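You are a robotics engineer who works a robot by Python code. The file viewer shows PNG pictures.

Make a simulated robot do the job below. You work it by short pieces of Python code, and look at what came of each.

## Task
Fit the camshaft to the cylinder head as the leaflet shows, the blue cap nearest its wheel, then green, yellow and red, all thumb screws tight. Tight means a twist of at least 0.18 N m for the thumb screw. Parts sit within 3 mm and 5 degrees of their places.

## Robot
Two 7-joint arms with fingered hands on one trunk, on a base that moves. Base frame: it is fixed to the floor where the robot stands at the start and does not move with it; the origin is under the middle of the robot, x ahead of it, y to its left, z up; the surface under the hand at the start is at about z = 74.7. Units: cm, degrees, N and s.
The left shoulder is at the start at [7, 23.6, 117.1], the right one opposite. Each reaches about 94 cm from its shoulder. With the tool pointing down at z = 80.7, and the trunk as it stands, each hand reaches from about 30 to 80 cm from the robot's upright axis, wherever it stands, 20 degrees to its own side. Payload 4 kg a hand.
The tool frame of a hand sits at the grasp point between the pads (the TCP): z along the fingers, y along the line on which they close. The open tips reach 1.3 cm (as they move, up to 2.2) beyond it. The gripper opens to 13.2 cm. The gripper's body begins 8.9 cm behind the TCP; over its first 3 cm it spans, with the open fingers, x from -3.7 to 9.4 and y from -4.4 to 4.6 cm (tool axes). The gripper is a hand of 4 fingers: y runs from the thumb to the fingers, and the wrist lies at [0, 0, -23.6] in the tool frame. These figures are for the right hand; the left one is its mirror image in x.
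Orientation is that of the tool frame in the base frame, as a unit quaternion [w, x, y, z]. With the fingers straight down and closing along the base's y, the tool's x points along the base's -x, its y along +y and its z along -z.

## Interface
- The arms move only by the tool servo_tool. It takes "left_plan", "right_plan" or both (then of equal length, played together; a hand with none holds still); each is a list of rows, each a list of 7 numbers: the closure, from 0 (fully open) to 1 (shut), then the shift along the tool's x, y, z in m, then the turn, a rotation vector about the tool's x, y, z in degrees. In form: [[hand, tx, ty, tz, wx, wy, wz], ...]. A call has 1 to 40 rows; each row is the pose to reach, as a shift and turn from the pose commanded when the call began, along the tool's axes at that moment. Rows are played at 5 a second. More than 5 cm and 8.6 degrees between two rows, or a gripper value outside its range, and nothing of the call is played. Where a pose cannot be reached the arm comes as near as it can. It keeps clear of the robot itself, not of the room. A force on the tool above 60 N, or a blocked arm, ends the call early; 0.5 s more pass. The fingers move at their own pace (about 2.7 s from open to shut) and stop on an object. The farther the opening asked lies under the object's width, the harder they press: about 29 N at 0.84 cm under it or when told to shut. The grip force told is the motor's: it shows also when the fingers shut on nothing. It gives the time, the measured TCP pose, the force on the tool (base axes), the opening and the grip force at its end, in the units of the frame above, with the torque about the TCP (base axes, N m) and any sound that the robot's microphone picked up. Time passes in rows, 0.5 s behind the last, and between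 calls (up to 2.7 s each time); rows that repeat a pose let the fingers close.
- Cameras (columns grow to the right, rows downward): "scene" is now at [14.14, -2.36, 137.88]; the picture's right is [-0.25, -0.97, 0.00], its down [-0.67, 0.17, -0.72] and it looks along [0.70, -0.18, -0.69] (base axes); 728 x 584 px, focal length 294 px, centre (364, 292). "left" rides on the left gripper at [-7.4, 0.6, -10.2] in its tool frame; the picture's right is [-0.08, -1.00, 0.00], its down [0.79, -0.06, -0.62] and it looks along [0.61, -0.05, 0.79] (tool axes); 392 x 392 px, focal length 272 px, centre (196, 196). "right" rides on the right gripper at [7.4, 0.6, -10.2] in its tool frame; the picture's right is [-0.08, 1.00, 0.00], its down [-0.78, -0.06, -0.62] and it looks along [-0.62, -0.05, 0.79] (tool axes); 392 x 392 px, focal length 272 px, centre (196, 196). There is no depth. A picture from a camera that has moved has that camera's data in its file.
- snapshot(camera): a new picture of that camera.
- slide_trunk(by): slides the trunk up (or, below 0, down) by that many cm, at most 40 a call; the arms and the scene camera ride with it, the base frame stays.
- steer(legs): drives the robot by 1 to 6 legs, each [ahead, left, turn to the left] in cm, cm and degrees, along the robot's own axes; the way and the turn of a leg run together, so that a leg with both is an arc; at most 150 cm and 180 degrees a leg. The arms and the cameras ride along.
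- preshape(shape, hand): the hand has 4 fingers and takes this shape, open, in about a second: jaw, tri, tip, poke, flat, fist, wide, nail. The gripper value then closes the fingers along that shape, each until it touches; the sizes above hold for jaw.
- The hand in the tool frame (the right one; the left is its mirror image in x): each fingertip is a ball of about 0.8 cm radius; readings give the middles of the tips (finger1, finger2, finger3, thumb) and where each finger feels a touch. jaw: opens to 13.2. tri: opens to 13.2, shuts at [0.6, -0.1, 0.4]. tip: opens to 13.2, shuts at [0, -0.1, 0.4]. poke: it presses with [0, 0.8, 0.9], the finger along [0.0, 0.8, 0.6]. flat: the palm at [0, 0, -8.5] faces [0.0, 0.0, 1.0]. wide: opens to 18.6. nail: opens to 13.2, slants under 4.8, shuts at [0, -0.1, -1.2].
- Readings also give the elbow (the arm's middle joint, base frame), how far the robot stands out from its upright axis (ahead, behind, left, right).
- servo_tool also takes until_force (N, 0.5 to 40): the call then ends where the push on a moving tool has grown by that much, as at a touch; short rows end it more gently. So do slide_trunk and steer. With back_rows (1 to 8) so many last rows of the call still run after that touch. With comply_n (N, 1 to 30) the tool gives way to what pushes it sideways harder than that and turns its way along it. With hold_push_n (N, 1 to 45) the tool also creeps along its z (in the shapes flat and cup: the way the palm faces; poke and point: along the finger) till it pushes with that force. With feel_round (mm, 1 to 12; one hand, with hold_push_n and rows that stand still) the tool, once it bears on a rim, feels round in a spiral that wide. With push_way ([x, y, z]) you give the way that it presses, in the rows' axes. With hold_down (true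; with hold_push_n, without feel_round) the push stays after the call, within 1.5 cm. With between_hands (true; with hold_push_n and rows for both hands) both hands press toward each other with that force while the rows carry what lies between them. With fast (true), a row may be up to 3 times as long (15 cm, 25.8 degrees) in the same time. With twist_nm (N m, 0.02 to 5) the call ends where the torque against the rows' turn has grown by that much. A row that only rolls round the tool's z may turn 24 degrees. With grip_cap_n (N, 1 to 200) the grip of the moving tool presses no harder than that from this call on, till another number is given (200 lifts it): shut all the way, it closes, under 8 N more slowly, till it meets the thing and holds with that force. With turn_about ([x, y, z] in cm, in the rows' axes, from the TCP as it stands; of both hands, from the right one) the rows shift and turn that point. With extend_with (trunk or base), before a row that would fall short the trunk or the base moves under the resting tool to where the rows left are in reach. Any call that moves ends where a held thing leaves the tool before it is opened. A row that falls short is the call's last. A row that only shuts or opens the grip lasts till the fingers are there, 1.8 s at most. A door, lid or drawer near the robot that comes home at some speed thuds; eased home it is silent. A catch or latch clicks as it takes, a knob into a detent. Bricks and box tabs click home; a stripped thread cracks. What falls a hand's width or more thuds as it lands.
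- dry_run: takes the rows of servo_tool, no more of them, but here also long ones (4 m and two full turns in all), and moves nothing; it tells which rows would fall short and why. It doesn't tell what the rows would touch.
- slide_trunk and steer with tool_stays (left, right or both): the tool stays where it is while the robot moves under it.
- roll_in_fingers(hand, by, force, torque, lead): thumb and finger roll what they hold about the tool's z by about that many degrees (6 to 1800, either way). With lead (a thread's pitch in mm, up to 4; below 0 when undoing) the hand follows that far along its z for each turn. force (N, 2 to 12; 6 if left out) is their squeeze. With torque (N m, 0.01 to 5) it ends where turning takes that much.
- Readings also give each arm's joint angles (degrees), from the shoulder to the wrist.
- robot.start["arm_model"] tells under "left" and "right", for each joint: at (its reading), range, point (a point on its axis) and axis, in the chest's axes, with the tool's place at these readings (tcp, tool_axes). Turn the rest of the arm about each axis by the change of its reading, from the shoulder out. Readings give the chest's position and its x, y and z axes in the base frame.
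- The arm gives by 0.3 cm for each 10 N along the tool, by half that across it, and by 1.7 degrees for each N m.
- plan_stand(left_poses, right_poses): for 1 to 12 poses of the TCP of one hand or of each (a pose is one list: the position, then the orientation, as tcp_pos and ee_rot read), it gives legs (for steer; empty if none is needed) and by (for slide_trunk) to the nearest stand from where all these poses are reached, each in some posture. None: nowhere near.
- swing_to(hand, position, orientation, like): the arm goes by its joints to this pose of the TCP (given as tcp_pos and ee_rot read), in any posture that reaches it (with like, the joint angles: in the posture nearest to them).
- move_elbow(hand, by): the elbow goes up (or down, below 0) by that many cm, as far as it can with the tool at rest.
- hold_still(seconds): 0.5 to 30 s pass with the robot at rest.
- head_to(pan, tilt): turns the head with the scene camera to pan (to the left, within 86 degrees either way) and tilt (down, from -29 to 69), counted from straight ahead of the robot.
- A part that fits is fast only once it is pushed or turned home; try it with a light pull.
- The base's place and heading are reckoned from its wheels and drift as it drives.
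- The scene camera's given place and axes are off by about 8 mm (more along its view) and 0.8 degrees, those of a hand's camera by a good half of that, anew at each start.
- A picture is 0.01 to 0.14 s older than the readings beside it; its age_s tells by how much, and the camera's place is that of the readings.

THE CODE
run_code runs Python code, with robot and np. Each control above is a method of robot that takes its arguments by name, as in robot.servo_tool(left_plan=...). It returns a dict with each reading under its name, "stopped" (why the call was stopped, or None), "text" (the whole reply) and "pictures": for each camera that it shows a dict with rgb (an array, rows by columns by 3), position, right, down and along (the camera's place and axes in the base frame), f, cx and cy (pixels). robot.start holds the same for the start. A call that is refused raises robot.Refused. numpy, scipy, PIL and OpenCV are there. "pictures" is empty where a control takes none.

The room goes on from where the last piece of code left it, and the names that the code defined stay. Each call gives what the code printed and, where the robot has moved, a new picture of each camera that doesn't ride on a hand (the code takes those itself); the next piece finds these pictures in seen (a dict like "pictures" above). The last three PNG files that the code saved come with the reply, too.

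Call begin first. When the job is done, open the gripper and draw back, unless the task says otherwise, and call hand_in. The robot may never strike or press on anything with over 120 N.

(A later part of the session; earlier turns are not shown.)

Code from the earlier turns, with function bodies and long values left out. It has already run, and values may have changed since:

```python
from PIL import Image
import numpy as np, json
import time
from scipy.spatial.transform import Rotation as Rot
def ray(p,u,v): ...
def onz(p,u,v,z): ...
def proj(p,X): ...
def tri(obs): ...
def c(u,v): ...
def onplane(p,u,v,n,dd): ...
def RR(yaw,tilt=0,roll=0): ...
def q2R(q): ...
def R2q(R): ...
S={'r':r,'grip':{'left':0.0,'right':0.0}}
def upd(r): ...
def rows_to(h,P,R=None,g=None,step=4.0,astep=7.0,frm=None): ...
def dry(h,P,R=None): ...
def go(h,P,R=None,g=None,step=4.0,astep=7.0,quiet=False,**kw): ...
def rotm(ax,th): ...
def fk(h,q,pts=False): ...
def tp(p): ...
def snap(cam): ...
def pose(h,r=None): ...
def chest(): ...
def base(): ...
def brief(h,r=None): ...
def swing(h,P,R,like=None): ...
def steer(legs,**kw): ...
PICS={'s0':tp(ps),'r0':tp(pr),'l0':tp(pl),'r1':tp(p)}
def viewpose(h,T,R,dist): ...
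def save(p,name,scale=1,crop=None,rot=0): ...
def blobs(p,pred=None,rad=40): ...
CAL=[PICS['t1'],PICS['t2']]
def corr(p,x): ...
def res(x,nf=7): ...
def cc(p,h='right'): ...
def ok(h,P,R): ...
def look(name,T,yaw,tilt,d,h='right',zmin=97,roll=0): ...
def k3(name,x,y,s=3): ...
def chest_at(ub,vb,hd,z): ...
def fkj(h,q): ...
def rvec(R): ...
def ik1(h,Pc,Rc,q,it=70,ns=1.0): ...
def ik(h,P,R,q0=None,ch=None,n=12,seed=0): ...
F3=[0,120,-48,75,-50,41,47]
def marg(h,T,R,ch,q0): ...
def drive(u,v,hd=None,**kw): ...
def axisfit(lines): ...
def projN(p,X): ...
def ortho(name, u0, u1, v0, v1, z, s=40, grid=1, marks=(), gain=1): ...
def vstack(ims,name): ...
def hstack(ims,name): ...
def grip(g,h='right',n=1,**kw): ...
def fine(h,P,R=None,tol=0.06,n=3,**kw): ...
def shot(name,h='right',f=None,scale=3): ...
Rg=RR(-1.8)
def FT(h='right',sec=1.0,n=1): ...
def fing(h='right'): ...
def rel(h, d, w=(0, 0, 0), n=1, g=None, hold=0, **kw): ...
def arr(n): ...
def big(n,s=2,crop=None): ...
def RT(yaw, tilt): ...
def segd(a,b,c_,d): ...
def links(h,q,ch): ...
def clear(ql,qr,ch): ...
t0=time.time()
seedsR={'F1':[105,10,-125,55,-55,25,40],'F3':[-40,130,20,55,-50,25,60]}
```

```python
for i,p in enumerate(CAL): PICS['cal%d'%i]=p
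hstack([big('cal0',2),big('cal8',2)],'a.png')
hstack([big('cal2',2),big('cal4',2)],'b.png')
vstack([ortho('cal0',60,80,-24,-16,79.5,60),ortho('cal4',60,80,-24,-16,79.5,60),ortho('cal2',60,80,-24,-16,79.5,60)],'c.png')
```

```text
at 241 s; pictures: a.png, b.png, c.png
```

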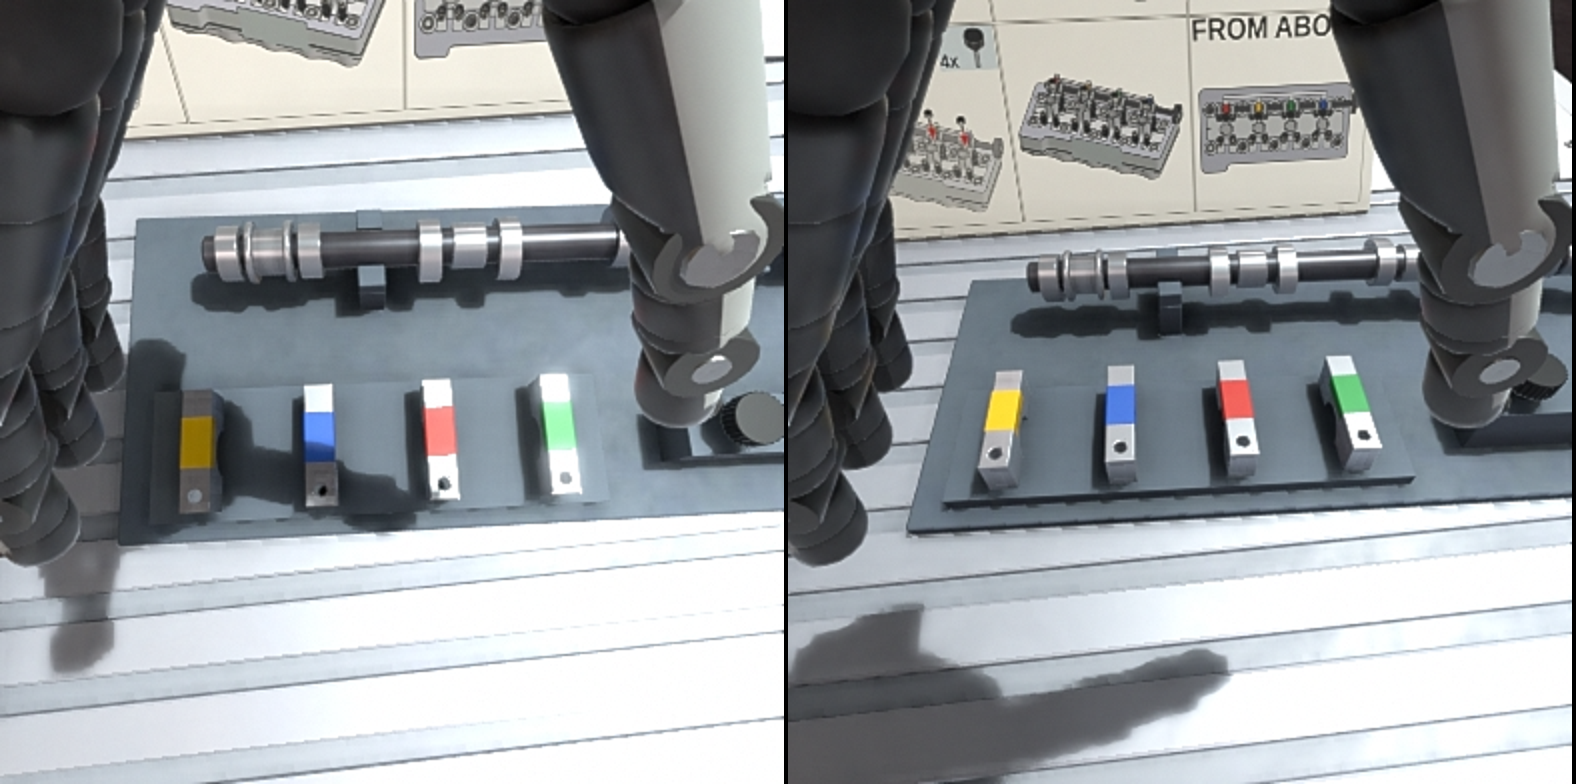

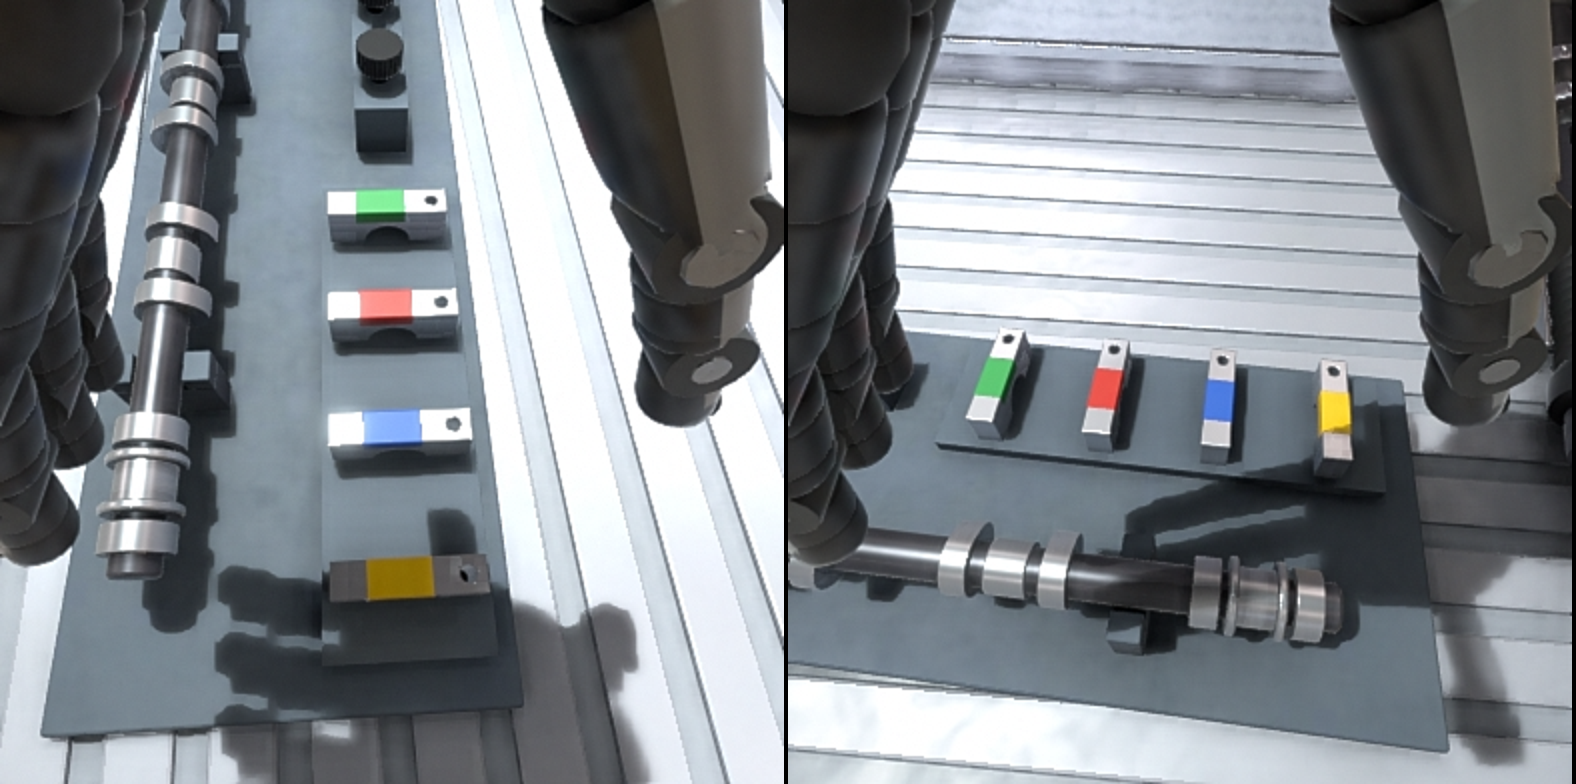

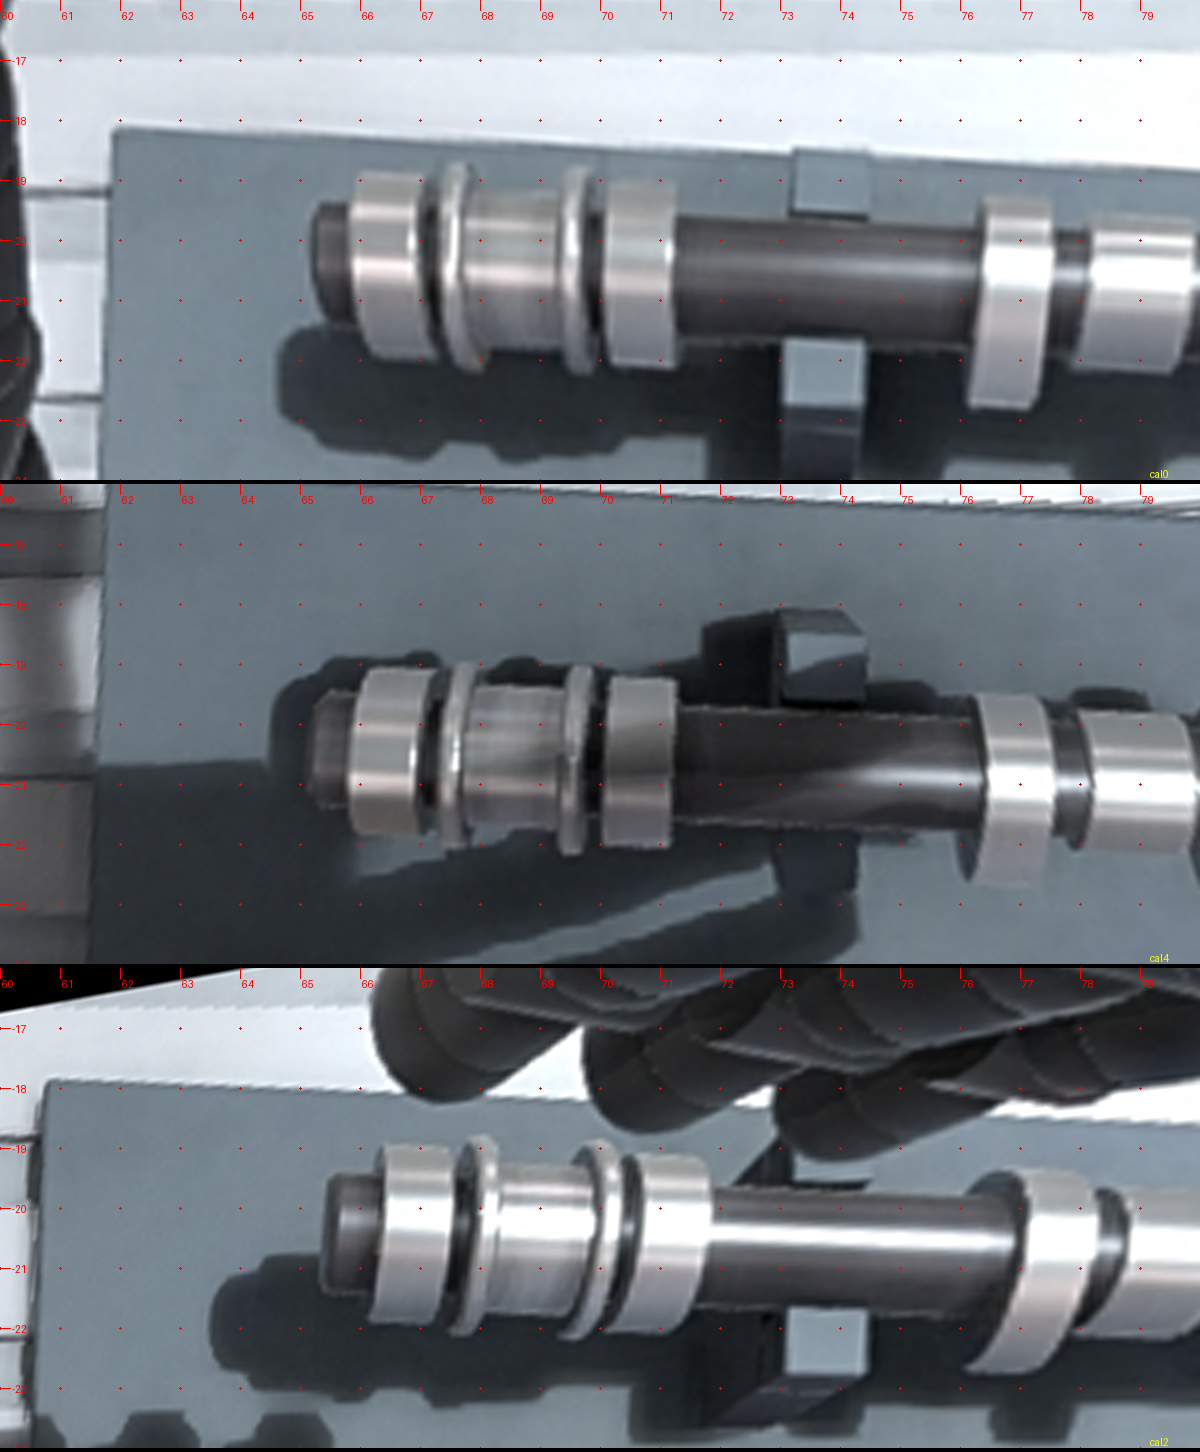

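```python
print('tray',tri([k3('cal0',137,219,2),k3('cal8',184,281,2),k3('cal2',42,734,2),k3('cal4',660,750,2)]))
print('pad',tri([k3('cal8',156,500,2),k3('cal2',497,654,2),k3('cal4',592,380,2)]))
print('leaf line foot',tri([k3('cal0',406,109,2),k3('cal8',408,211,2)]))
print('leaf corner',tri([k3('c1',271,627),k3('c2',524,340)]))
print('leaf line top',tri([k3('cal8',400,15,2),k3('leaf1',830,648)]))
print('wheel');
for xy in [(472,185),(607,185)]: print(onplane(*k3('c1',*xy),np.array([1.,0,0]),107.6))
```

```text
tray (array([ 60.37, -16.01,  76.05]), [array([ 0.4, -0. ]), array([-1. , -0.1]), array([ 0.6, -1.1]), array([-0.1,  0.4])])
pad (array([ 61.51, -33.5 ,  77.07]), [array([0.4, 0.4]), array([-0.2, -2.2]), array([1.8, 0.2])])
leaf line foot (array([ 76.76, -10.03,  76.54]), [array([ 0.5, -0. ]), array([-0.4,  0. ])])
leaf corner (array([90.82, -9.37, 75.64]), [array([-0.4, -0.4]), array([-0.3,  0.4])])
leaf line top (array([76.7 , -2.59, 87.26]), [array([ 0.8, -0.7]), array([-1. ,  0.9])])
wheel
[107.6  -18.36  81.14]
[107.6  -23.98  80.8 ]
at 241 s; pictures: none, as the robot has not moved
```

```python
out=[]
t0=time.time()
for hd in (33,36,39,42,45):
  for dv in (12,14,16,18,20,22):
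    for cz in (104,109):
      ch=chest_at(13.8,0,hd,cz)
      L=marg('left',(68.8,dv+0.6,78.5),RT(0,25),ch,[100,-8,-108,82,-58,-9,-125])
      Rr=marg('right',(104.0,dv-0.5,78.3),RT(0,28),ch,[90,30,-100,45,-55,-10,47])
      out.append((min(L[0],Rr[0]),hd,dv,cz,L[0],Rr[0],round(clear(L[1],Rr[1],ch)),L[1].round().tolist(),Rr[1].round().tolist()))
out.sort(key=lambda x:-x[0])
for x in out[:14]: print(x)
```

```text
(13, 33, 12, 104, 13, 14, 15, [108.0, -9.0, -105.0, 85.0, -62.0, -3.0, -116.0], [95.0, 12.0, -123.0, 16.0, -63.0, 13.0, 46.0])
(13, 33, 12, 109, 13, 13, 15, [100.0, -9.0, -106.0, 84.0, -62.0, -10.0, -119.0], [90.0, 12.0, -124.0, 15.0, -58.0, 13.0, 49.0])
(12, 42, 20, 104, 12, 13, 17, [107.0, -10.0, -106.0, 79.0, -58.0, 1.0, -129.0], [96.0, 15.0, -134.0, 17.0, -61.0, 20.0, 56.0])
(11, 39, 16, 104, 11, 13, 18, [107.0, -11.0, -105.0, 81.0, -60.0, -1.0, -124.0], [93.0, 19.0, -98.0, 16.0, -68.0, -9.0, 35.0])
(11, 39, 16, 109, 11, 12, 18, [100.0, -12.0, -106.0, 80.0, -59.0, -7.0, -127.0], [88.0, 19.0, -96.0, 14.0, -64.0, -10.0, 34.0])
(11, 42, 20, 109, 12, 11, 17, [100.0, -11.0, -107.0, 77.0, -57.0, -5.0, -132.0], [91.0, 14.0, -135.0, 16.0, -57.0, 20.0, 59.0])
(10, 36, 12, 104, 10, 15, 19, [108.0, -13.0, -105.0, 82.0, -61.0, -2.0, -118.0], [93.0, 24.0, -95.0, 26.0, -69.0, -12.0, 37.0])
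(10, 36, 12, 109, 10, 19, 20, [100.0, -13.0, -105.0, 81.0, -61.0, -9.0, -122.0], [88.0, 24.0, -93.0, 25.0, -64.0, -14.0, 36.0])
(10, 36, 14, 104, 12, 10, 16, [108.0, -10.0, -105.0, 83.0, -61.0, -2.0, -120.0], [93.0, 14.0, -109.0, 13.0, -67.0, 2.0, 38.0])
(10, 39, 18, 104, 14, 10, 16, [107.0, -9.0, -106.0, 82.0, -59.0, -1.0, -125.0], [96.0, 13.0, -136.0, 17.0, -60.0, 23.0, 57.0])
(10, 42, 18, 104, 10, 15, 19, [107.0, -13.0, -106.0, 79.0, -58.0, 1.0, -127.0], [93.0, 23.0, -96.0, 19.0, -69.0, -12.0, 37.0])
(10, 42, 18, 109, 10, 16, 20, [100.0, -13.0, -106.0, 77.0, -58.0, -5.0, -130.0], [88.0, 23.0, -94.0, 18.0, -64.0, -13.0, 36.0])
(10, 45, 22, 104, 10, 14, 17, [107.0, -12.0, -107.0, 76.0, -56.0, 3.0, -132.0], [96.0, 17.0, -132.0, 17.0, -63.0, 18.0, 55.0])
(10, 45, 22, 109, 10, 13, 18, [100.0, -13.0, -108.0, 74.0, -55.0, -2.0, -135.0], [91.0, 17.0, -133.0, 16.0, -58.0, 18.0, 58.0])
at 241 s; pictures: none, as the robot has not moved
```

```python
brief('left')
Rv=RR(90,22); P=np.array([32,8,112.])
if ok('left',P,Rv):
    go('left',P,Rv,step=3); shot('base1','left'); save(PICS['base1'],'a.png',3)
```

```text
left t 240.5 pos [ 19.82  19.57 124.45] z [-0.002, -0.001, -1.0] yaw 60.1 F [-0.6  0.2 -0.6] M [-0.01  0.01  0.02] w 13.21 gf 0.1 J [138.0, 32.1, -99.5, 120.8, -83.5, 43.1, -92.1] stop None
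left t 243.0 pos [ 32.     7.93 112.21] z [-0.003, 0.377, -0.926] yaw 90.1 F [-0.9 -0.4  0.4] M [-0.01  0.01  0.03] w 13.22 gf 0.0 J [137.2, -10.1, -100.6, 121.7, -70.9, 22.3, -21.7] stop None
at 243 s; pictures: scene, a.png
```

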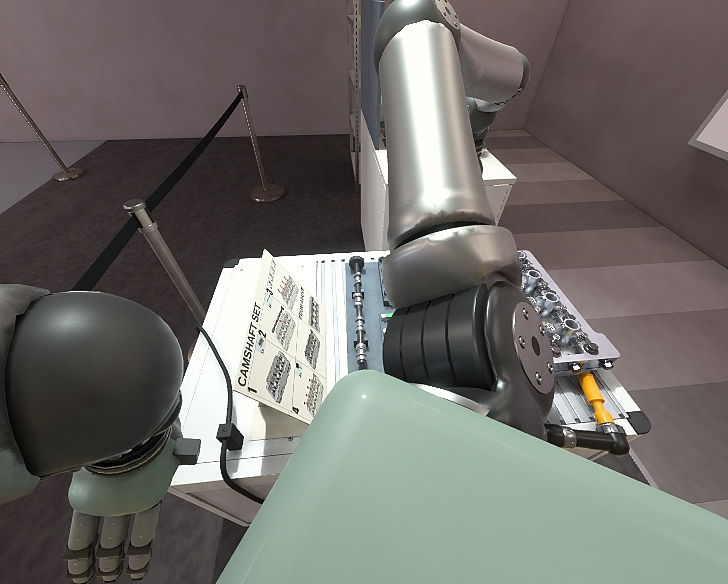

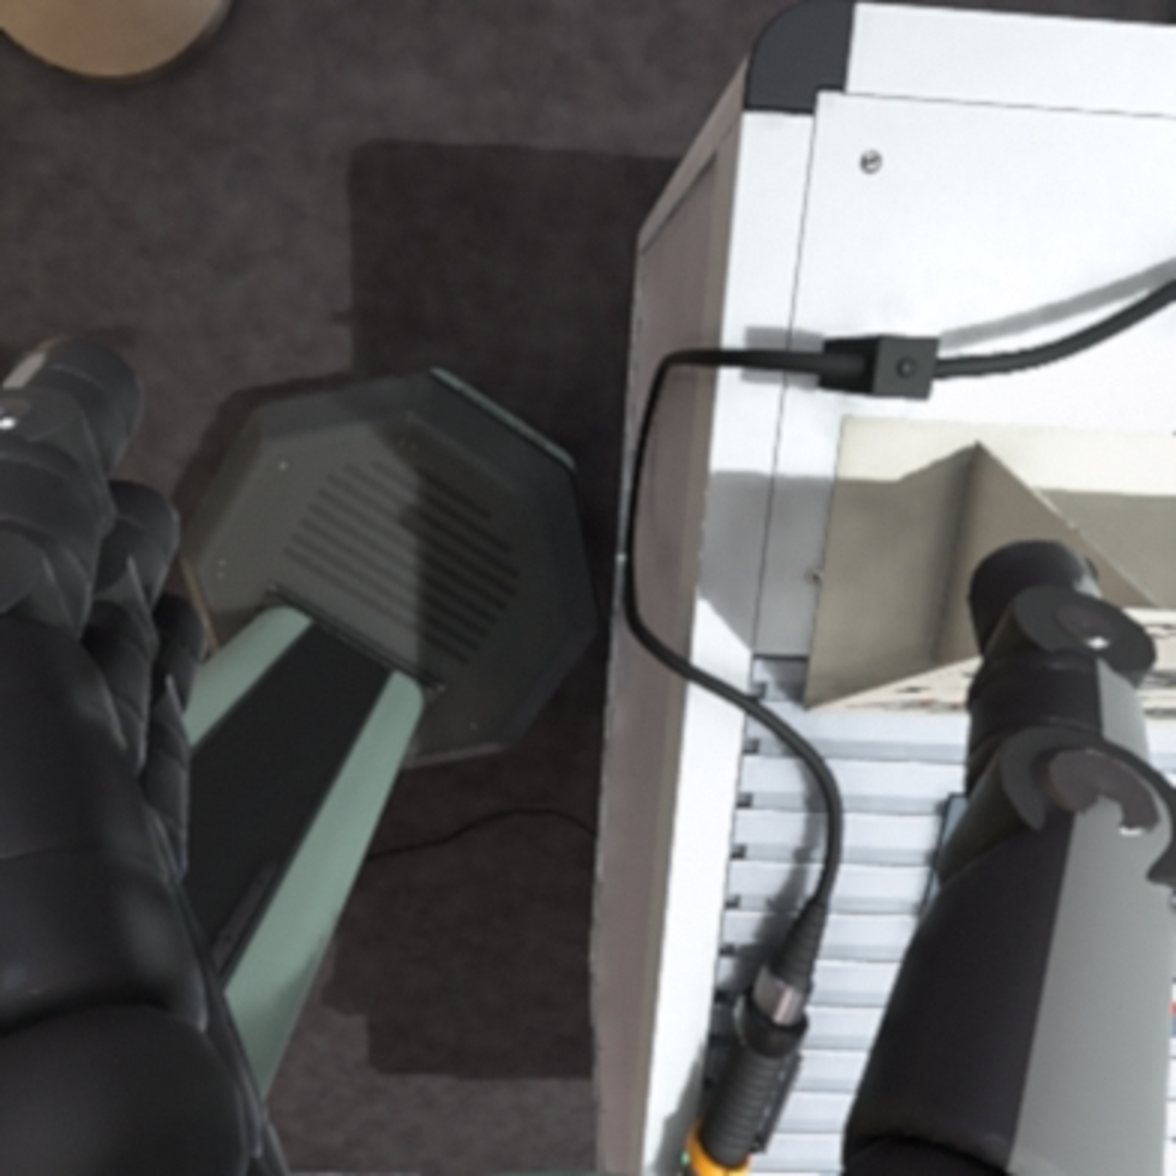

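```python
p=PICS['base1']; b=base(); Rb=rotm([0,0,1],np.radians(b[2]))
print(b,p['position'])
for z in (8,14,20):
    print(z,[ (Rb.T@(onz(p,x/3,y/3,z)-np.r_[b[:2],0]))[:2] for x,y in [(436,368),(577,465),(599,628),(510,748),(256,402),(180,556)]], onz(p,599/3,628/3,z))
for xy in [(638,240),(620,500),(604,750),(592,950)]: print(onz(p,xy[0]/3,xy[1]/3,0))
for xy in [(742,115),(706,500),(655,1050)]: print(onz(p,xy[0]/3,xy[1]/3,74.7))
```

```text
[ 10.   -20.49  60.2 ] [ 31.49  11.06 124.19]
8 [array([26.75, 10.82]), array([ 26.46, -12.6 ]), array([  7.97, -28.93]), array([-16.12, -28.41]), array([ 9.1 , 28.96]), array([-16.35,  27.86])] [ 39.06 -27.95   8.  ]
14 [array([27.33, 10.1 ]), array([ 27.06, -12.1 ]), array([  9.52, -27.59]), array([-13.32, -27.1 ]), array([10.59, 27.32]), array([-13.54,  26.27])] [ 38.67 -25.94  14.  ]
20 [array([27.92,  9.39]), array([ 27.66, -11.61]), array([ 11.08, -26.25]), array([-10.52, -25.79]), array([12.09, 25.67]), array([-10.73,  24.67])] [ 38.28 -23.92  20.  ]
[40.7  27.43  0.  ]
[41.23 -9.72  0.  ]
[ 42.06 -52.15   0.  ]
[ 42.99 -92.18   0.  ]
[40.25 24.29 74.7 ]
[40.66  3.14 74.7 ]
[ 41.49 -38.81  74.7 ]
at 243 s; pictures: none, as the robot has not moved
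```

```python
# finger outline in the tool frame from own camera
def tool_pt(name,x,y,xt,s=3):
    p=PICS[name]; P,R=p['pose']; o,d=ray(*k3(name,x,y,s)); ol=R.T@(o-P); dl=R.T@d
    return (ol+dl*(xt-ol[0])/dl[0]).round(2)
for nm,pts in [('g3',[('th tip',775,600,0),('th j3',862,567,1.0),('th j2',1072,397,1.2),('th j2 low',1040,455,1.2),('f1 tip',345,765,2.3),('f1 j3',194,777,3.1),('f1 j2',-20,635,3.2)]),
               ('g5',[('th j3',720,579,1.0),('th j2',947,437,1.2),('th j2 low',920,492,1.2),('f1 j3',347,770,3.1),('f1 j2',119,647,3.2)])]:
    for n,x,y,xt in pts: print(nm,n,tool_pt(nm,x,y,xt))
out=[]
for hd in (24,30,36,42):
  for dv in (8,12,16,20,24):
      ch=chest_at(10.5,0,hd,110)
      L=marg('left',(67.3,dv+0.4,78.3),RT(0,15),ch,[100,-8,-108,82,-58,-9,-125])
      L2=marg('left',(67.3,dv+0.4,78.3),RT(0,20),ch,[100,-8,-108,82,-58,-9,-125])
      Rr=[marg('right',(92.0,dv-0.4,78.3),RT(0,t),ch,[90,30,-100,45,-55,-10,47]) for t in (15,20,25)]
      print(hd,dv,L[0],L2[0],[r[0] for r in Rr],[round(clear(L[1],r[1],ch)) for r in Rr],L[1].round().tolist(),Rr[1][1].round().tolist())
```

```text
g3 th tip [ 0.   -3.44  0.17]
g3 th j3 [ 1.   -4.04 -1.8 ]
g3 th j2 [ 1.2  -5.48 -4.67]
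g3 th j2 low [ 1.2  -5.49 -3.85]
g3 f1 tip [2.3  3.1  0.03]
g3 f1 j3 [ 3.1   4.35 -1.57]
g3 f1 j2 [ 3.2   4.91 -4.66]
g5 th j3 [ 1.   -2.2  -1.73]
g5 th j2 [ 1.2  -4.33 -4.15]
g5 th j2 low [ 1.2  -4.3  -3.32]
g5 f1 j3 [ 3.1   2.51 -1.43]
g5 f1 j2 [ 3.2   3.75 -4.3 ]
24 8 11 14 [14, 12, 14] [12, 16, 16] [102.0, -11.0, -110.0, 73.0, -65.0, 4.0, -117.0] [91.0, 16.0, -99.0, 38.0, -71.0, -7.0, 46.0]
24 12 17 20 [-1, 13, 14] [10, 13, 16] [102.0, -6.0, -110.0, 77.0, -64.0, 4.0, -119.0] [90.0, 3.0, -105.0, 19.0, -70.0, 1.0, 42.0]
24 16 21 22 [-1, -1, 13] [9, 10, 13] [102.0, -1.0, -111.0, 79.0, -63.0, 3.0, -122.0] [92.0, -7.0, -147.0, 19.0, -53.0, 37.0, 70.0]
24 20 21 23 [-1, -1, -1] [11, 9, 9] [102.0, 4.0, -112.0, 81.0, -62.0, 4.0, -126.0] [93.0, -12.0, -147.0, 18.0, -37.0, 53.0, 91.0]
24 24 22 24 [-1, -1, -1] [12, 12, 8] [102.0, 9.0, -113.0, 81.0, -61.0, 4.0, -130.0] [94.0, -13.0, -147.0, 12.0, -12.0, 65.0, 116.0]
30 8 3 6 [10, 12, 14] [17, 18, 18] [101.0, -19.0, -109.0, 65.0, -65.0, 6.0, -122.0] [92.0, 29.0, -101.0, 52.0, -72.0, -9.0, 53.0]
30 12 8 12 [10, 11, 13] [14, 17, 17] [101.0, -14.0, -110.0, 69.0, -64.0, 6.0, -124.0] [91.0, 21.0, -99.0, 42.0, -72.0, -8.0, 51.0]
30 16 13 17 [4, 12, 13] [12, 15, 17] [102.0, -9.0, -111.0, 72.0, -62.0, 6.0, -126.0] [90.0, 10.0, -99.0, 25.0, -72.0, -6.0, 45.0]
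30 20 18 22 [-1, 1, 15] [10, 11, 15] [102.0, -4.0, -112.0, 73.0, -61.0, 7.0, -129.0] [93.0, -2.0, -146.0, 21.0, -56.0, 34.0, 70.0]
30 24 22 25 [-1, -1, -1] [11, 10, 9] [102.0, -0.0, -113.0, 74.0, -60.0, 7.0, -133.0] [93.0, -8.0, -147.0, 18.0, -39.0, 52.0, 91.0]
36 8 -1 -1 [10, 11, 13] [21, 21, 20] [99.0, -23.0, -107.0, 57.0, -67.0, 7.0, -129.0] [93.0, 40.0, -102.0, 62.0, -72.0, -10.0, 57.0]
36 12 0 4 [9, 11, 12] [18, 19, 18] [101.0, -23.0, -110.0, 61.0, -63.0, 9.0, -129.0] [93.0, 34.0, -101.0, 55.0, -73.0, -9.0, 57.0]
36 16 5 9 [9, 11, 12] [16, 18, 18] [101.0, -18.0, -111.0, 64.0, -62.0, 9.0, -131.0] [91.0, 26.0, -100.0, 45.0, -73.0, -9.0, 55.0]
36 20 9 13 [9, 11, 12] [13, 16, 17] [101.0, -13.0, -113.0, 65.0, -61.0, 10.0, -133.0] [90.0, 15.0, -98.0, 28.0, -73.0, -8.0, 49.0]
36 24 13 17 [-1, 2, 14] [11, 12, 15] [102.0, -10.0, -114.0, 66.0, -59.0, 11.0, -136.0] [93.0, 2.0, -144.0, 20.0, -58.0, 33.0, 71.0]
42 8 -1 -1 [9, 10, 12] [26, 25, 23] [98.0, -23.0, -106.0, 51.0, -67.0, 7.0, -133.0] [94.0, 51.0, -102.0, 70.0, -73.0, -12.0, 60.0]
42 12 -1 -1 [9, 10, 12] [24, 23, 21] [99.0, -23.0, -108.0, 53.0, -65.0, 9.0, -135.0] [94.0, 45.0, -102.0, 64.0, -73.0, -11.0, 61.0]
42 16 -1 0 [9, 10, 11] [21, 21, 20] [100.0, -23.0, -111.0, 54.0, -63.0, 12.0, -136.0] [93.0, 38.0, -102.0, 56.0, -73.0, -10.0, 60.0]
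42 20 0 5 [8, 10, 11] [17, 19, 19] [101.0, -23.0, -114.0, 56.0, -59.0, 15.0, -137.0] [92.0, 30.0, -100.0, 46.0, -74.0, -9.0, 58.0]
42 24 3 8 [11, 10, 11] [13, 17, 18] [102.0, -19.0, -116.0, 57.0, -58.0, 16.0, -140.0] [90.0, 20.0, -98.0, 29.0, -74.0, -9.0, 51.0]
at 243 s; pictures: none, as the robot has not moved
```

```python
go('left',(22,15,122),RR(60,0),step=3)
upd(robot.slide_trunk(by=-12))
go('right',(89,-20.4,88),Rg,step=3)
fine('right',(88.95,-20.45,78.5),Rg,n=1,until_force=6)
shot('m0')
for g in (0.85,0.92,1.0): grip(g,n=2)
print(FT()); fing()
ax=np.array([-np.cos(np.radians(1.8)),np.sin(np.radians(1.8)),0])
rel('right',ax*0.75+[0,0,0.15],n=4,until_force=20); print(FT(sec=0.5))
rel('right',ax*0.75,n=4,until_force=20); print(FT(sec=0.5))
shot('m1')
hstack([big('m0'),big('m1')],'a.png')
```

```text
left t 245.2 pos [ 21.69  14.97 121.94] z [0.002, -0.004, -1.0] yaw 60.1 F [ 0.6 -0.5  0.1] M [ 0.02  0.01 -0.03] w 13.22 gf 0.0 J [142.4, 27.3, -103.9, 126.6, -69.0, 43.5, -78.0] stop None
right t 250.2 pos [ 89.12 -20.23  88.08] z [-0.002, 0.0, -1.0] yaw -1.8 F [-0.4  0.6 -0.6] M [ 0.02 -0.01  0.01] w 4.88 gf 0.1 J [116.6, 26.7, 116.5, 81.6, 54.2, 28.7, 129.9] stop None
right t 254.6 pos [ 88.89 -20.52  78.38] z [0.002, -0.0, -1.0] yaw -1.7 F [ 0.1 -0.5 -0.8] M [-0.02  0.04  0.  ] w 4.88 gf 0.0 J [105.6, 30.7, 125.6, 77.6, 49.0, 21.4, 129.8] stop None
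(array([-1.08, -1.81, -6.14]), array([-0.02,  0.01,  0.01]))
{'right_gripper_width': 1.12, 'right_grasp_force': 28.6, 'right_fingertips': [[2.28, 1.13, 0.37], [-0.01, 0.89, 0.27], [-2.22, 1.1, 0.38], [0.03, -0.87, 0.07]], 'right_touch': [[2.28, 1.21, -0.39], [-0.1, 0.96, -0.38], [-2.3, 1.21, -0.27], [0.01, -0.71, -0.72]]}
right t 260.8 pos [ 88.25 -20.51  78.02] z [-0.0, -0.002, -1.0] yaw -1.7 F [ 0.2 -0.3 -8.7] M [-0.02  0.05  0.07] w 1.01 gf 29.0 J [105.7, 29.6, 125.3, 79.8, 48.9, 20.2, 129.1] stop None
(array([ 1.31, -1.07, -8.37]), array([-0.04,  0.05,  0.03]))
right t 262.5 pos [ 87.53 -20.57  78.06] z [0.002, -0.002, -1.0] yaw -1.8 F [ 1.  -2.2 -8.4] M [-0.04  0.02  0.04] w 1.01 gf 29.2 J [105.9, 28.7, 125.1, 81.7, 48.8, 19.2, 128.6] stop None
(array([ 0.96, -2.11, -8.62]), array([0.  , 0.06, 0.03]))
at 263 s; pictures: scene, a.png
```

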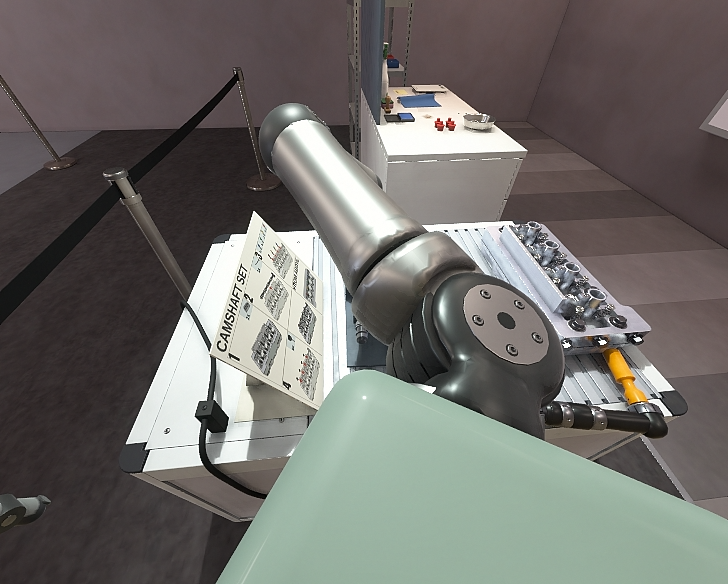

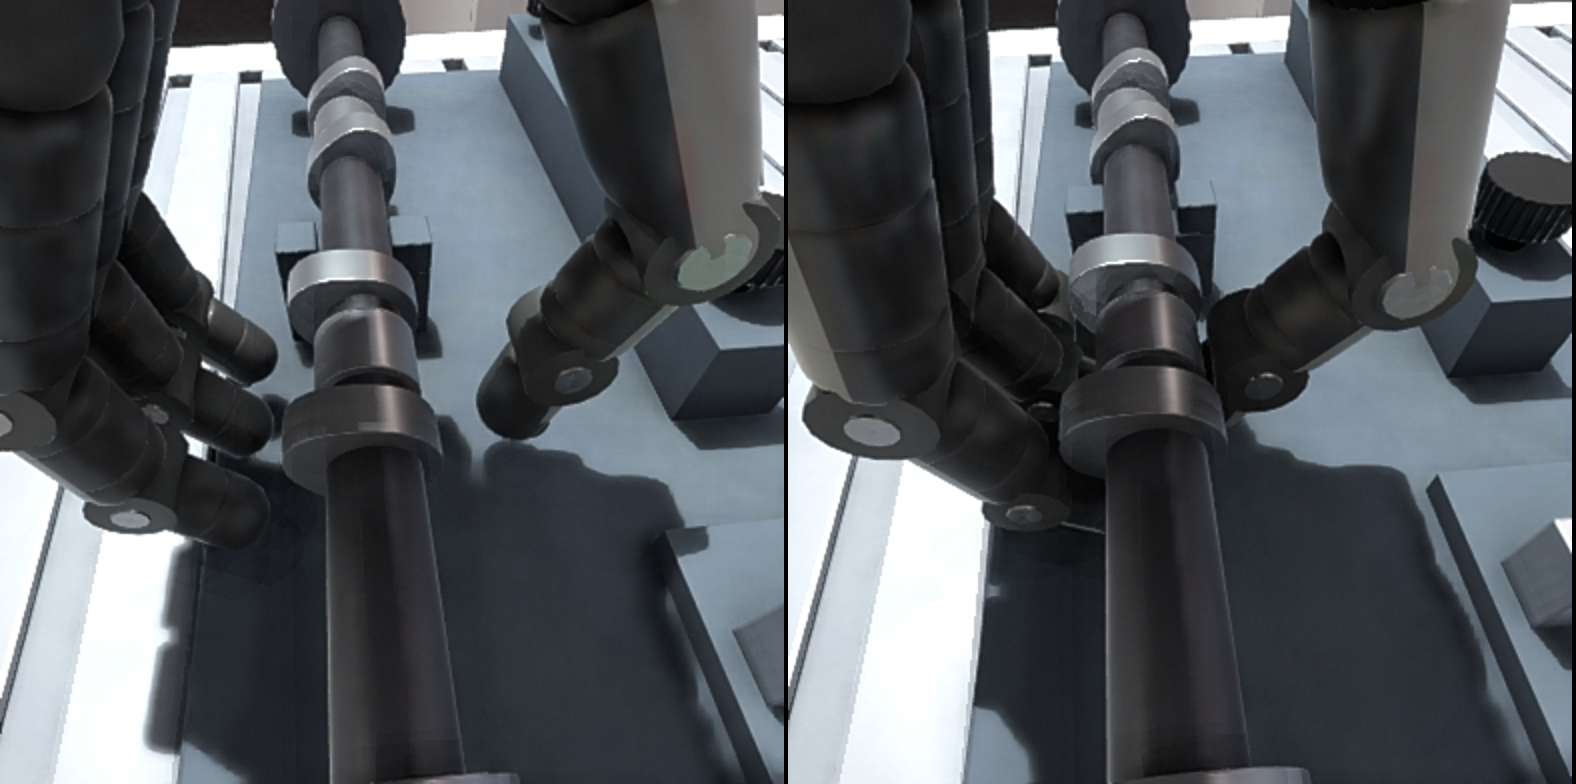

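```python
for g in (0.93,0.85,0.62): grip(g,n=2)
go('right',(87.5,-20.6,92),step=2.5)
p=look('c3',(88,-22,80),90,-15,30,zmin=90)
p=look('c4',(90,-21,80),0,-15,28,zmin=90)
vstack([ortho('c3',74,110,-25,-16,79.5,40),ortho('c4',74,110,-25,-16,79.5,40)],'a.png')
```

```text
right t 269.4 pos [ 87.54 -20.45  92.93] z [0.004, -0.003, -1.0] yaw -1.8 F [ 0.1  0.4 -0.2] M [-0.03 -0.02  0.03] w 4.99 gf 0.1 J [122.7, 22.2, 111.5, 87.7, 55.8, 31.1, 128.1] stop None
c3 [ 87.18 -29.5   95.92]
c4 [ 83.5  -20.1   93.86]
at 277 s; pictures: scene, a.png
```

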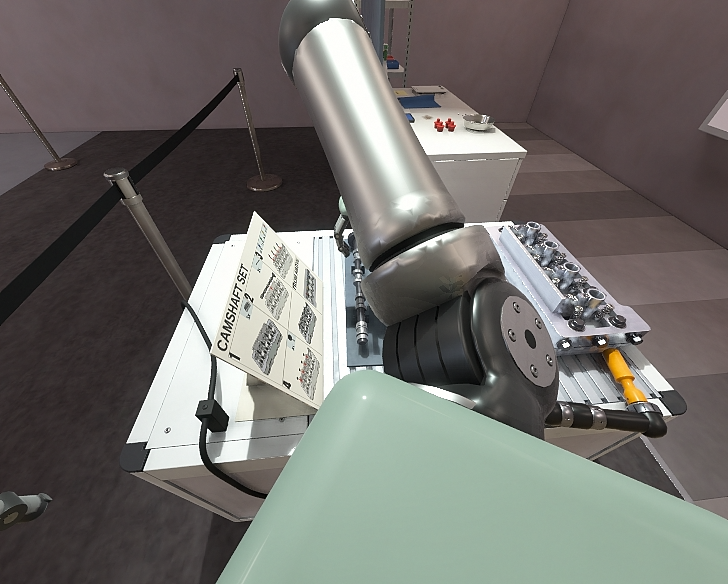

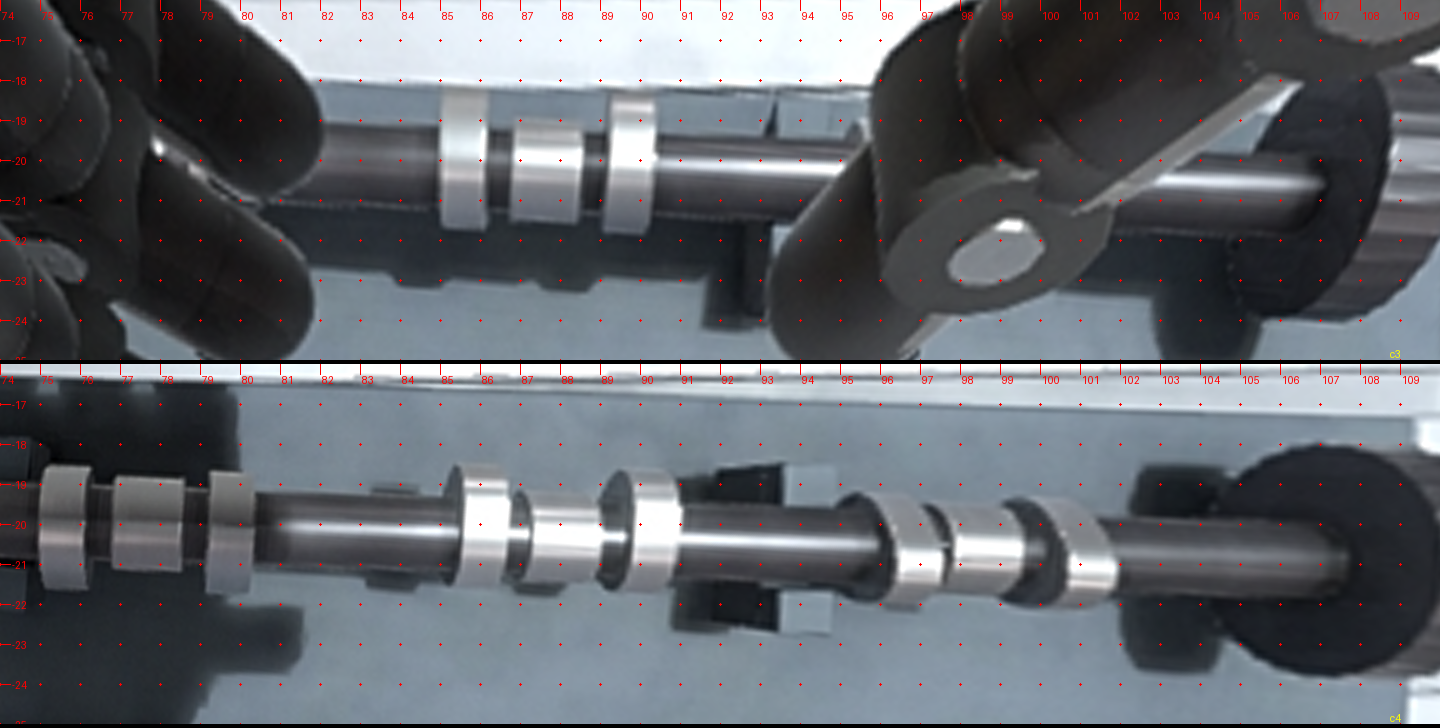

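```python
grip(0.0)
go('right',(88,-32,98),RR(0),step=3)
upd(robot.slide_trunk(by=20)); brief('right')
T=(89,-15,118)
o=ik('right',T,RR(30),F3,n=0); print(o)
r=swing('right',T,RR(30),like=o[0][1])
for T,yaw in [((69,10,123),100),((72,5,121),80),((65,5,120),90)]:
    o=ik('right',T,RR(yaw),[133,43,-133,90,-79,30,-6],n=0); print(o)
    if not o: continue
    try:
        r=swing('right',T,RR(yaw),like=o[0][1]); break
    except robot.Refused as e: print('refused',e)
```

```text
right t 279.9 pos [ 87.97 -32.02  97.84] z [-0.004, 0.0, -1.0] yaw -0.2 F [-0.4 -0.4 -0.1] M [ 0.03 -0.01  0.03] w 13.17 gf 0.0 J [132.8, 31.1, 100.6, 85.8, 56.4, 37.9, 115.0] stop None
right t 282.8 pos [ 87.97 -32.06 117.77] z [-0.004, -0.001, -1.0] yaw -0.2 F [-0.2  0.4 -0.5] M [-0.03  0.01 -0.01] w 13.17 gf 0.1 J [132.6, 31.1, 100.5, 86.0, 56.5, 37.7, 114.9] stop None
[(19.083657254659727, array([-23.49, 127.92, -10.12,  80.6 , -56.24,  39.73,  38.17]), array([ 64.05, -30.42, 157.44]))]
Traceback (most recent call last):
  File "code54", line 7, in <module>
    r=swing('right',T,RR(30),like=o[0][1])
  File "code9", line 19, in swing
    r=upd(robot.swing_to(hand=h,position=[float(x) for x in W@np.array(P,float)],orientation=R2q(W@R),**kw)); brief(h); return r
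          ~~~~~~~~~~~~~~^^^^^^^^^^^^^^^^^^^^^^^^^^^^^^^^^^^^^^^^^^^^^^^^^^^^^^^^^^^^^^^^^^^^^^^^^^^^^^^^^^^
Refused: it found no way there; nothing moved
at 283 s; pictures: scene
```

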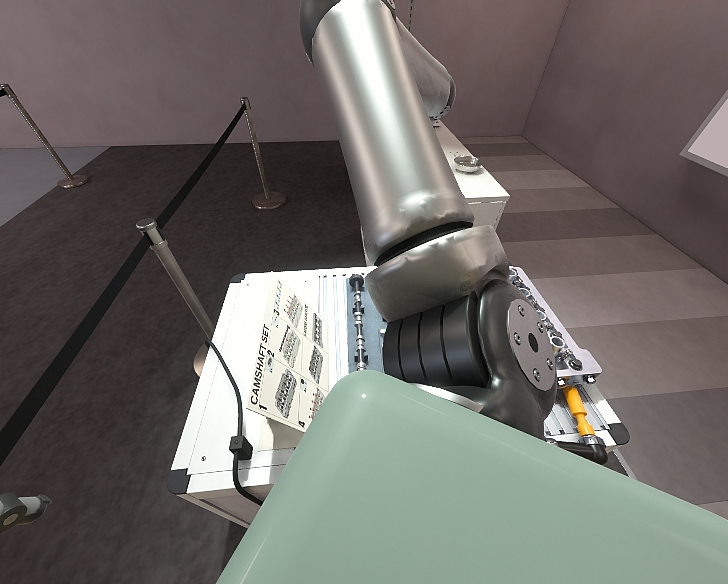

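```python
def tryswing(h,cands,fam):
    for T,yaw in cands:
        o=ik(h,T,RR(yaw),fam,n=0)
        if not o: print('no ik',T); continue
        try:
            swing(h,T,RR(yaw),like=o[0][1]); return True
        except robot.Refused as e: print('refused',T,o[0][1],e)
    return False
okk=tryswing('right',[((92,-32,116),0),((93,-40,116),0),((95,-25,117),20),((85,-50,116),0),((97,-30,115),0)],F3)
if okk:
    go('right',(84,-15,118),RR(40),step=3)
    print(tryswing('right',[((69,10,123),100),((72,5,121),80),((65,5,120),90),((80,0,118),60)],[133,43,-133,90,-79,30,-6]))
```

```text
refused (92, -32, 116) [ -7.53 122.55 -37.47  75.13 -51.53  42.19  51.37] it found no way there; nothing moved
refused (93, -40, 116) [ -3.44 121.06 -49.07  68.32 -48.39  46.92  43.64] it found no way there; nothing moved
refused (95, -25, 117) [-26.02 125.01 -22.13  66.3  -50.37  48.16  36.24] it found no way there; nothing moved
refused (85, -50, 116) [ 21.07 128.17 -73.55  81.14 -47.96  41.72  36.03] it found no way there; nothing moved
right t 292.3 pos [ 97.05 -30.06 115.13] z [-0.006, -0.001, -1.0] yaw -0.2 F [0.1 0.1 0.7] M [ 0.01 -0.01  0.01] w 13.17 gf 0.0 J [-28.8, 121.9, -26.8, 59.3, -46.7, 52.0, 52.1] stop None
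right t 294.7 pos [ 83.8  -14.83 117.87] z [0.007, -0.004, -1.0] yaw 40.3 F [-0.3 -0.   1.5] M [ 0.01 -0.02  0.02] w 13.17 gf 0.1 J [-14.1, 133.9, -20.5, 96.8, -46.0, 37.2, 39.6] stop None
right t 300.9 pos [ 68.94  10.13 123.05] z [-0.004, -0.004, -1.0] yaw 99.9 F [-0.2 -0.3 -0.3] M [-0.   -0.02  0.02] w 13.17 gf 0.1 J [135.5, 41.9, -136.4, 91.3, -77.0, 32.0, -0.4] stop None
True
at 301 s; pictures: scene
```

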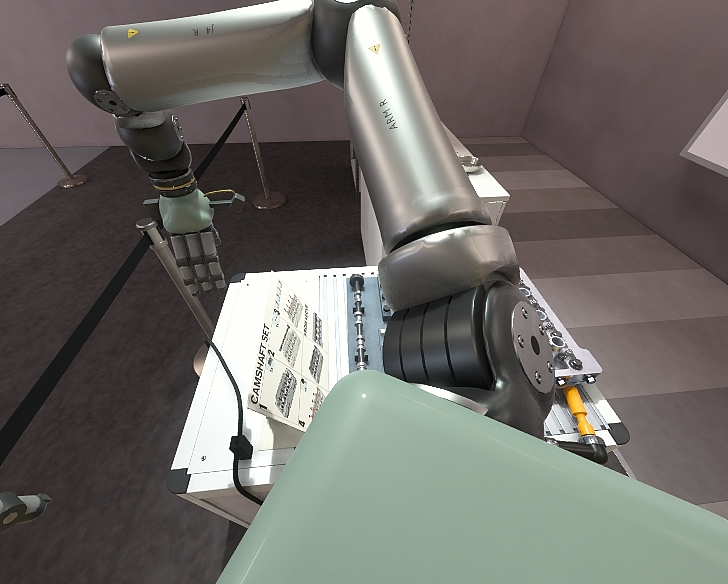

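```python
drive(6.5,-30.4,27)
drive(9.5,-30.4)
upd(robot.head_to(pan=-27,tilt=50))
brief('left'); brief('right'); print(chest()[0])
shot('base2','left'); save(PICS['base2'],'a.png',2)
```

```text
base [  6.63 -30.54  26.8 ] stop None
base [  9.09 -29.74  26.9 ] stop None
left t 307.2 pos [ 38.58  -6.7  129.94] z [-0.002, -0.004, -1.0] yaw 27.0 F [0.2 0.3 0.2] M [-0.02  0.    0.01] w 13.22 gf 0.0 J [143.1, 27.0, -104.6, 126.8, -68.0, 43.5, -77.5] stop None
right t 307.2 pos [ 75.33 -36.53 122.99] z [-0.001, -0.003, -1.0] yaw 66.8 F [ 0.5 -0.  -0.3] M [ 0.    0.   -0.02] w 13.17 gf 0.0 J [135.5, 41.9, -136.4, 91.6, -76.9, 31.5, -0.1] stop None
[ 10.1  -30.05 139.25]
at 307 s; pictures: scene, a.png
```

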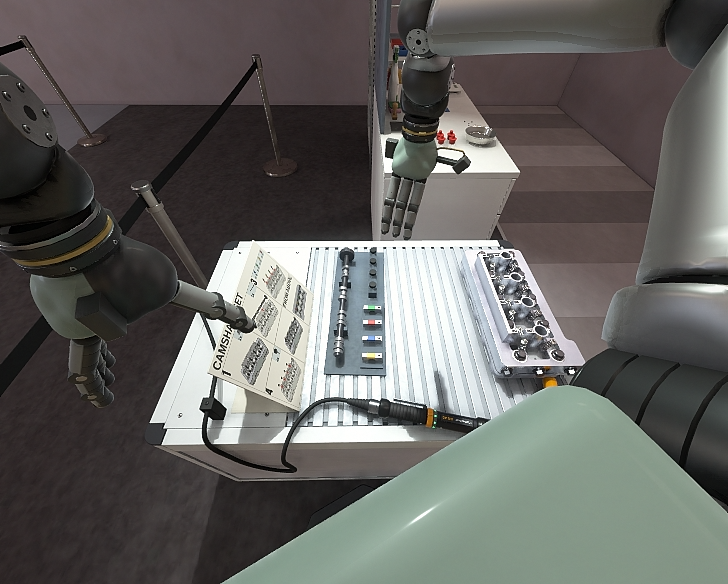

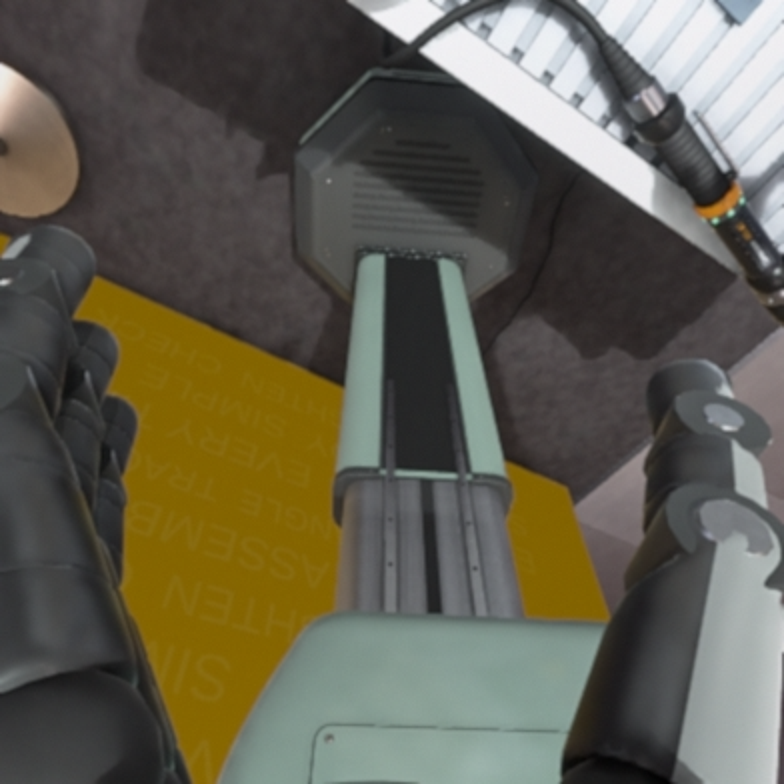

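```python
go('right',(74,-50,124),RR(30,0),step=3)
if ok('left',(58,-20,122),RT(27,10)): go('left',(58,-20,122),RT(27,10),step=3)
upd(robot.slide_trunk(by=-20)); brief('left'); brief('right')
capc={'y':np.array([65.2,-29.3,79.05]),'b':np.array([71.0,-29.5,79.05]),'r':np.array([76.8,-29.7,79.05]),'g':np.array([82.65,-29.9,79.05])}
CALL=[]
def lookL(T,R,d):
    P=viewpose('left',T,R,d)
    if P[2]<89 or P[1]>-15: print('skip',P); return
    if not ok('left',P,R): return
    go('left',P,R,step=3,quiet=True); upd(robot.hold_still(seconds=0.5)); p=shot('lc%d'%len(CALL),'left'); CALL.append(p); print(P,blobs(p,capc).keys())
for T,yaw,tilt,d in [((70,-27,80),0,40,30),((70,-28,80),40,35,27),((72,-29,80),90,20,27),((72,-29,80),130,10,25),((73,-28,80),180,0,27),((72,-28,80),180,10,33),((72,-28,80),220,10,27),((74,-30,80),150,15,24)]:
    lookL(T,RT(yaw,tilt),d)
ims=[Image.fromarray(np.asarray(p['rgb']).astype(np.uint8)) for p in CALL]
vstack([hstack(ims[i:i+4],None) for i in range(0,len(ims),4)],'a.png')
```

```text
right t 309.0 pos [ 74.33 -49.53 123.81] z [0.004, 0.001, -1.0] yaw 31.2 F [0.1 0.7 0.4] M [-0.03  0.01 -0.03] w 13.17 gf 0.1 J [148.8, 56.7, -146.3, 96.4, -84.1, 27.3, 21.8] stop None
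left t 311.2 pos [ 58.04 -20.01 121.99] z [0.172, 0.001, -0.985] yaw 26.6 F [0.5 0.1 1.4] M [ 0.02 -0.01  0.02] w 13.22 gf 0.1 J [129.0, -5.6, -109.6, 94.3, -60.0, 27.1, -76.4] stop None
left t 314.2 pos [ 57.93 -20.05 102.13] z [0.174, 0.002, -0.985] yaw 26.6 F [-0.1  0.8 -0.1] M [ 0.03 -0.02 -0.01] w 13.22 gf 0.1 J [129.4, -5.8, -110.1, 94.4, -59.3, 27.2, -76.1] stop None
right t 314.2 pos [ 74.14 -49.51 103.89] z [0.004, 0.003, -1.0] yaw 31.3 F [ 0.3 -0.5  0. ] M [-0.02  0.   -0.01] w 13.17 gf 0.1 J [149.0, 56.7, -146.4, 96.6, -84.2, 27.4, 21.9] stop None
[ 69.67 -26.1   97.37] dict_keys(['y', 'b', 'r', 'g'])
[ 68.91 -21.59  92.84] dict_keys(['y', 'b', 'r', 'g'])
[ 67.48 -19.92  90.22] dict_keys(['y', 'b', 'r', 'g'])
skip [ 64.87 -23.4   88.45]
short: [ 63.9 -28.8  91.1] left hand would fall short: row 8, 9, 10, 11, 12, 13, 14 (row 8: joint 2, 5 at its end (1 is at the shoulder); short by 0.4 cm and 3.0 degrees; no clear posture reaches the last pose from here; it does with the base 0.0 cm ahead and -10.0 to the left; it does 
[ 56.69 -29.05  93.43] dict_keys(['y', 'b', 'r', 'g'])
short: [ 63.7 -34.4  89.9] left hand would fall short: row 3, 4, 5, 6 (row 3: joint 2, 5 at its end (1 is at the shoulder); short by 0.4 cm and 1.0 degrees; no clear posture reaches the last pose from here; it does with the base -7.1 cm ahead and -7.1 to the left; it does with the tool 
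skip [ 65.38 -26.9   86.77]
at 325 s; pictures: scene, a.png
```

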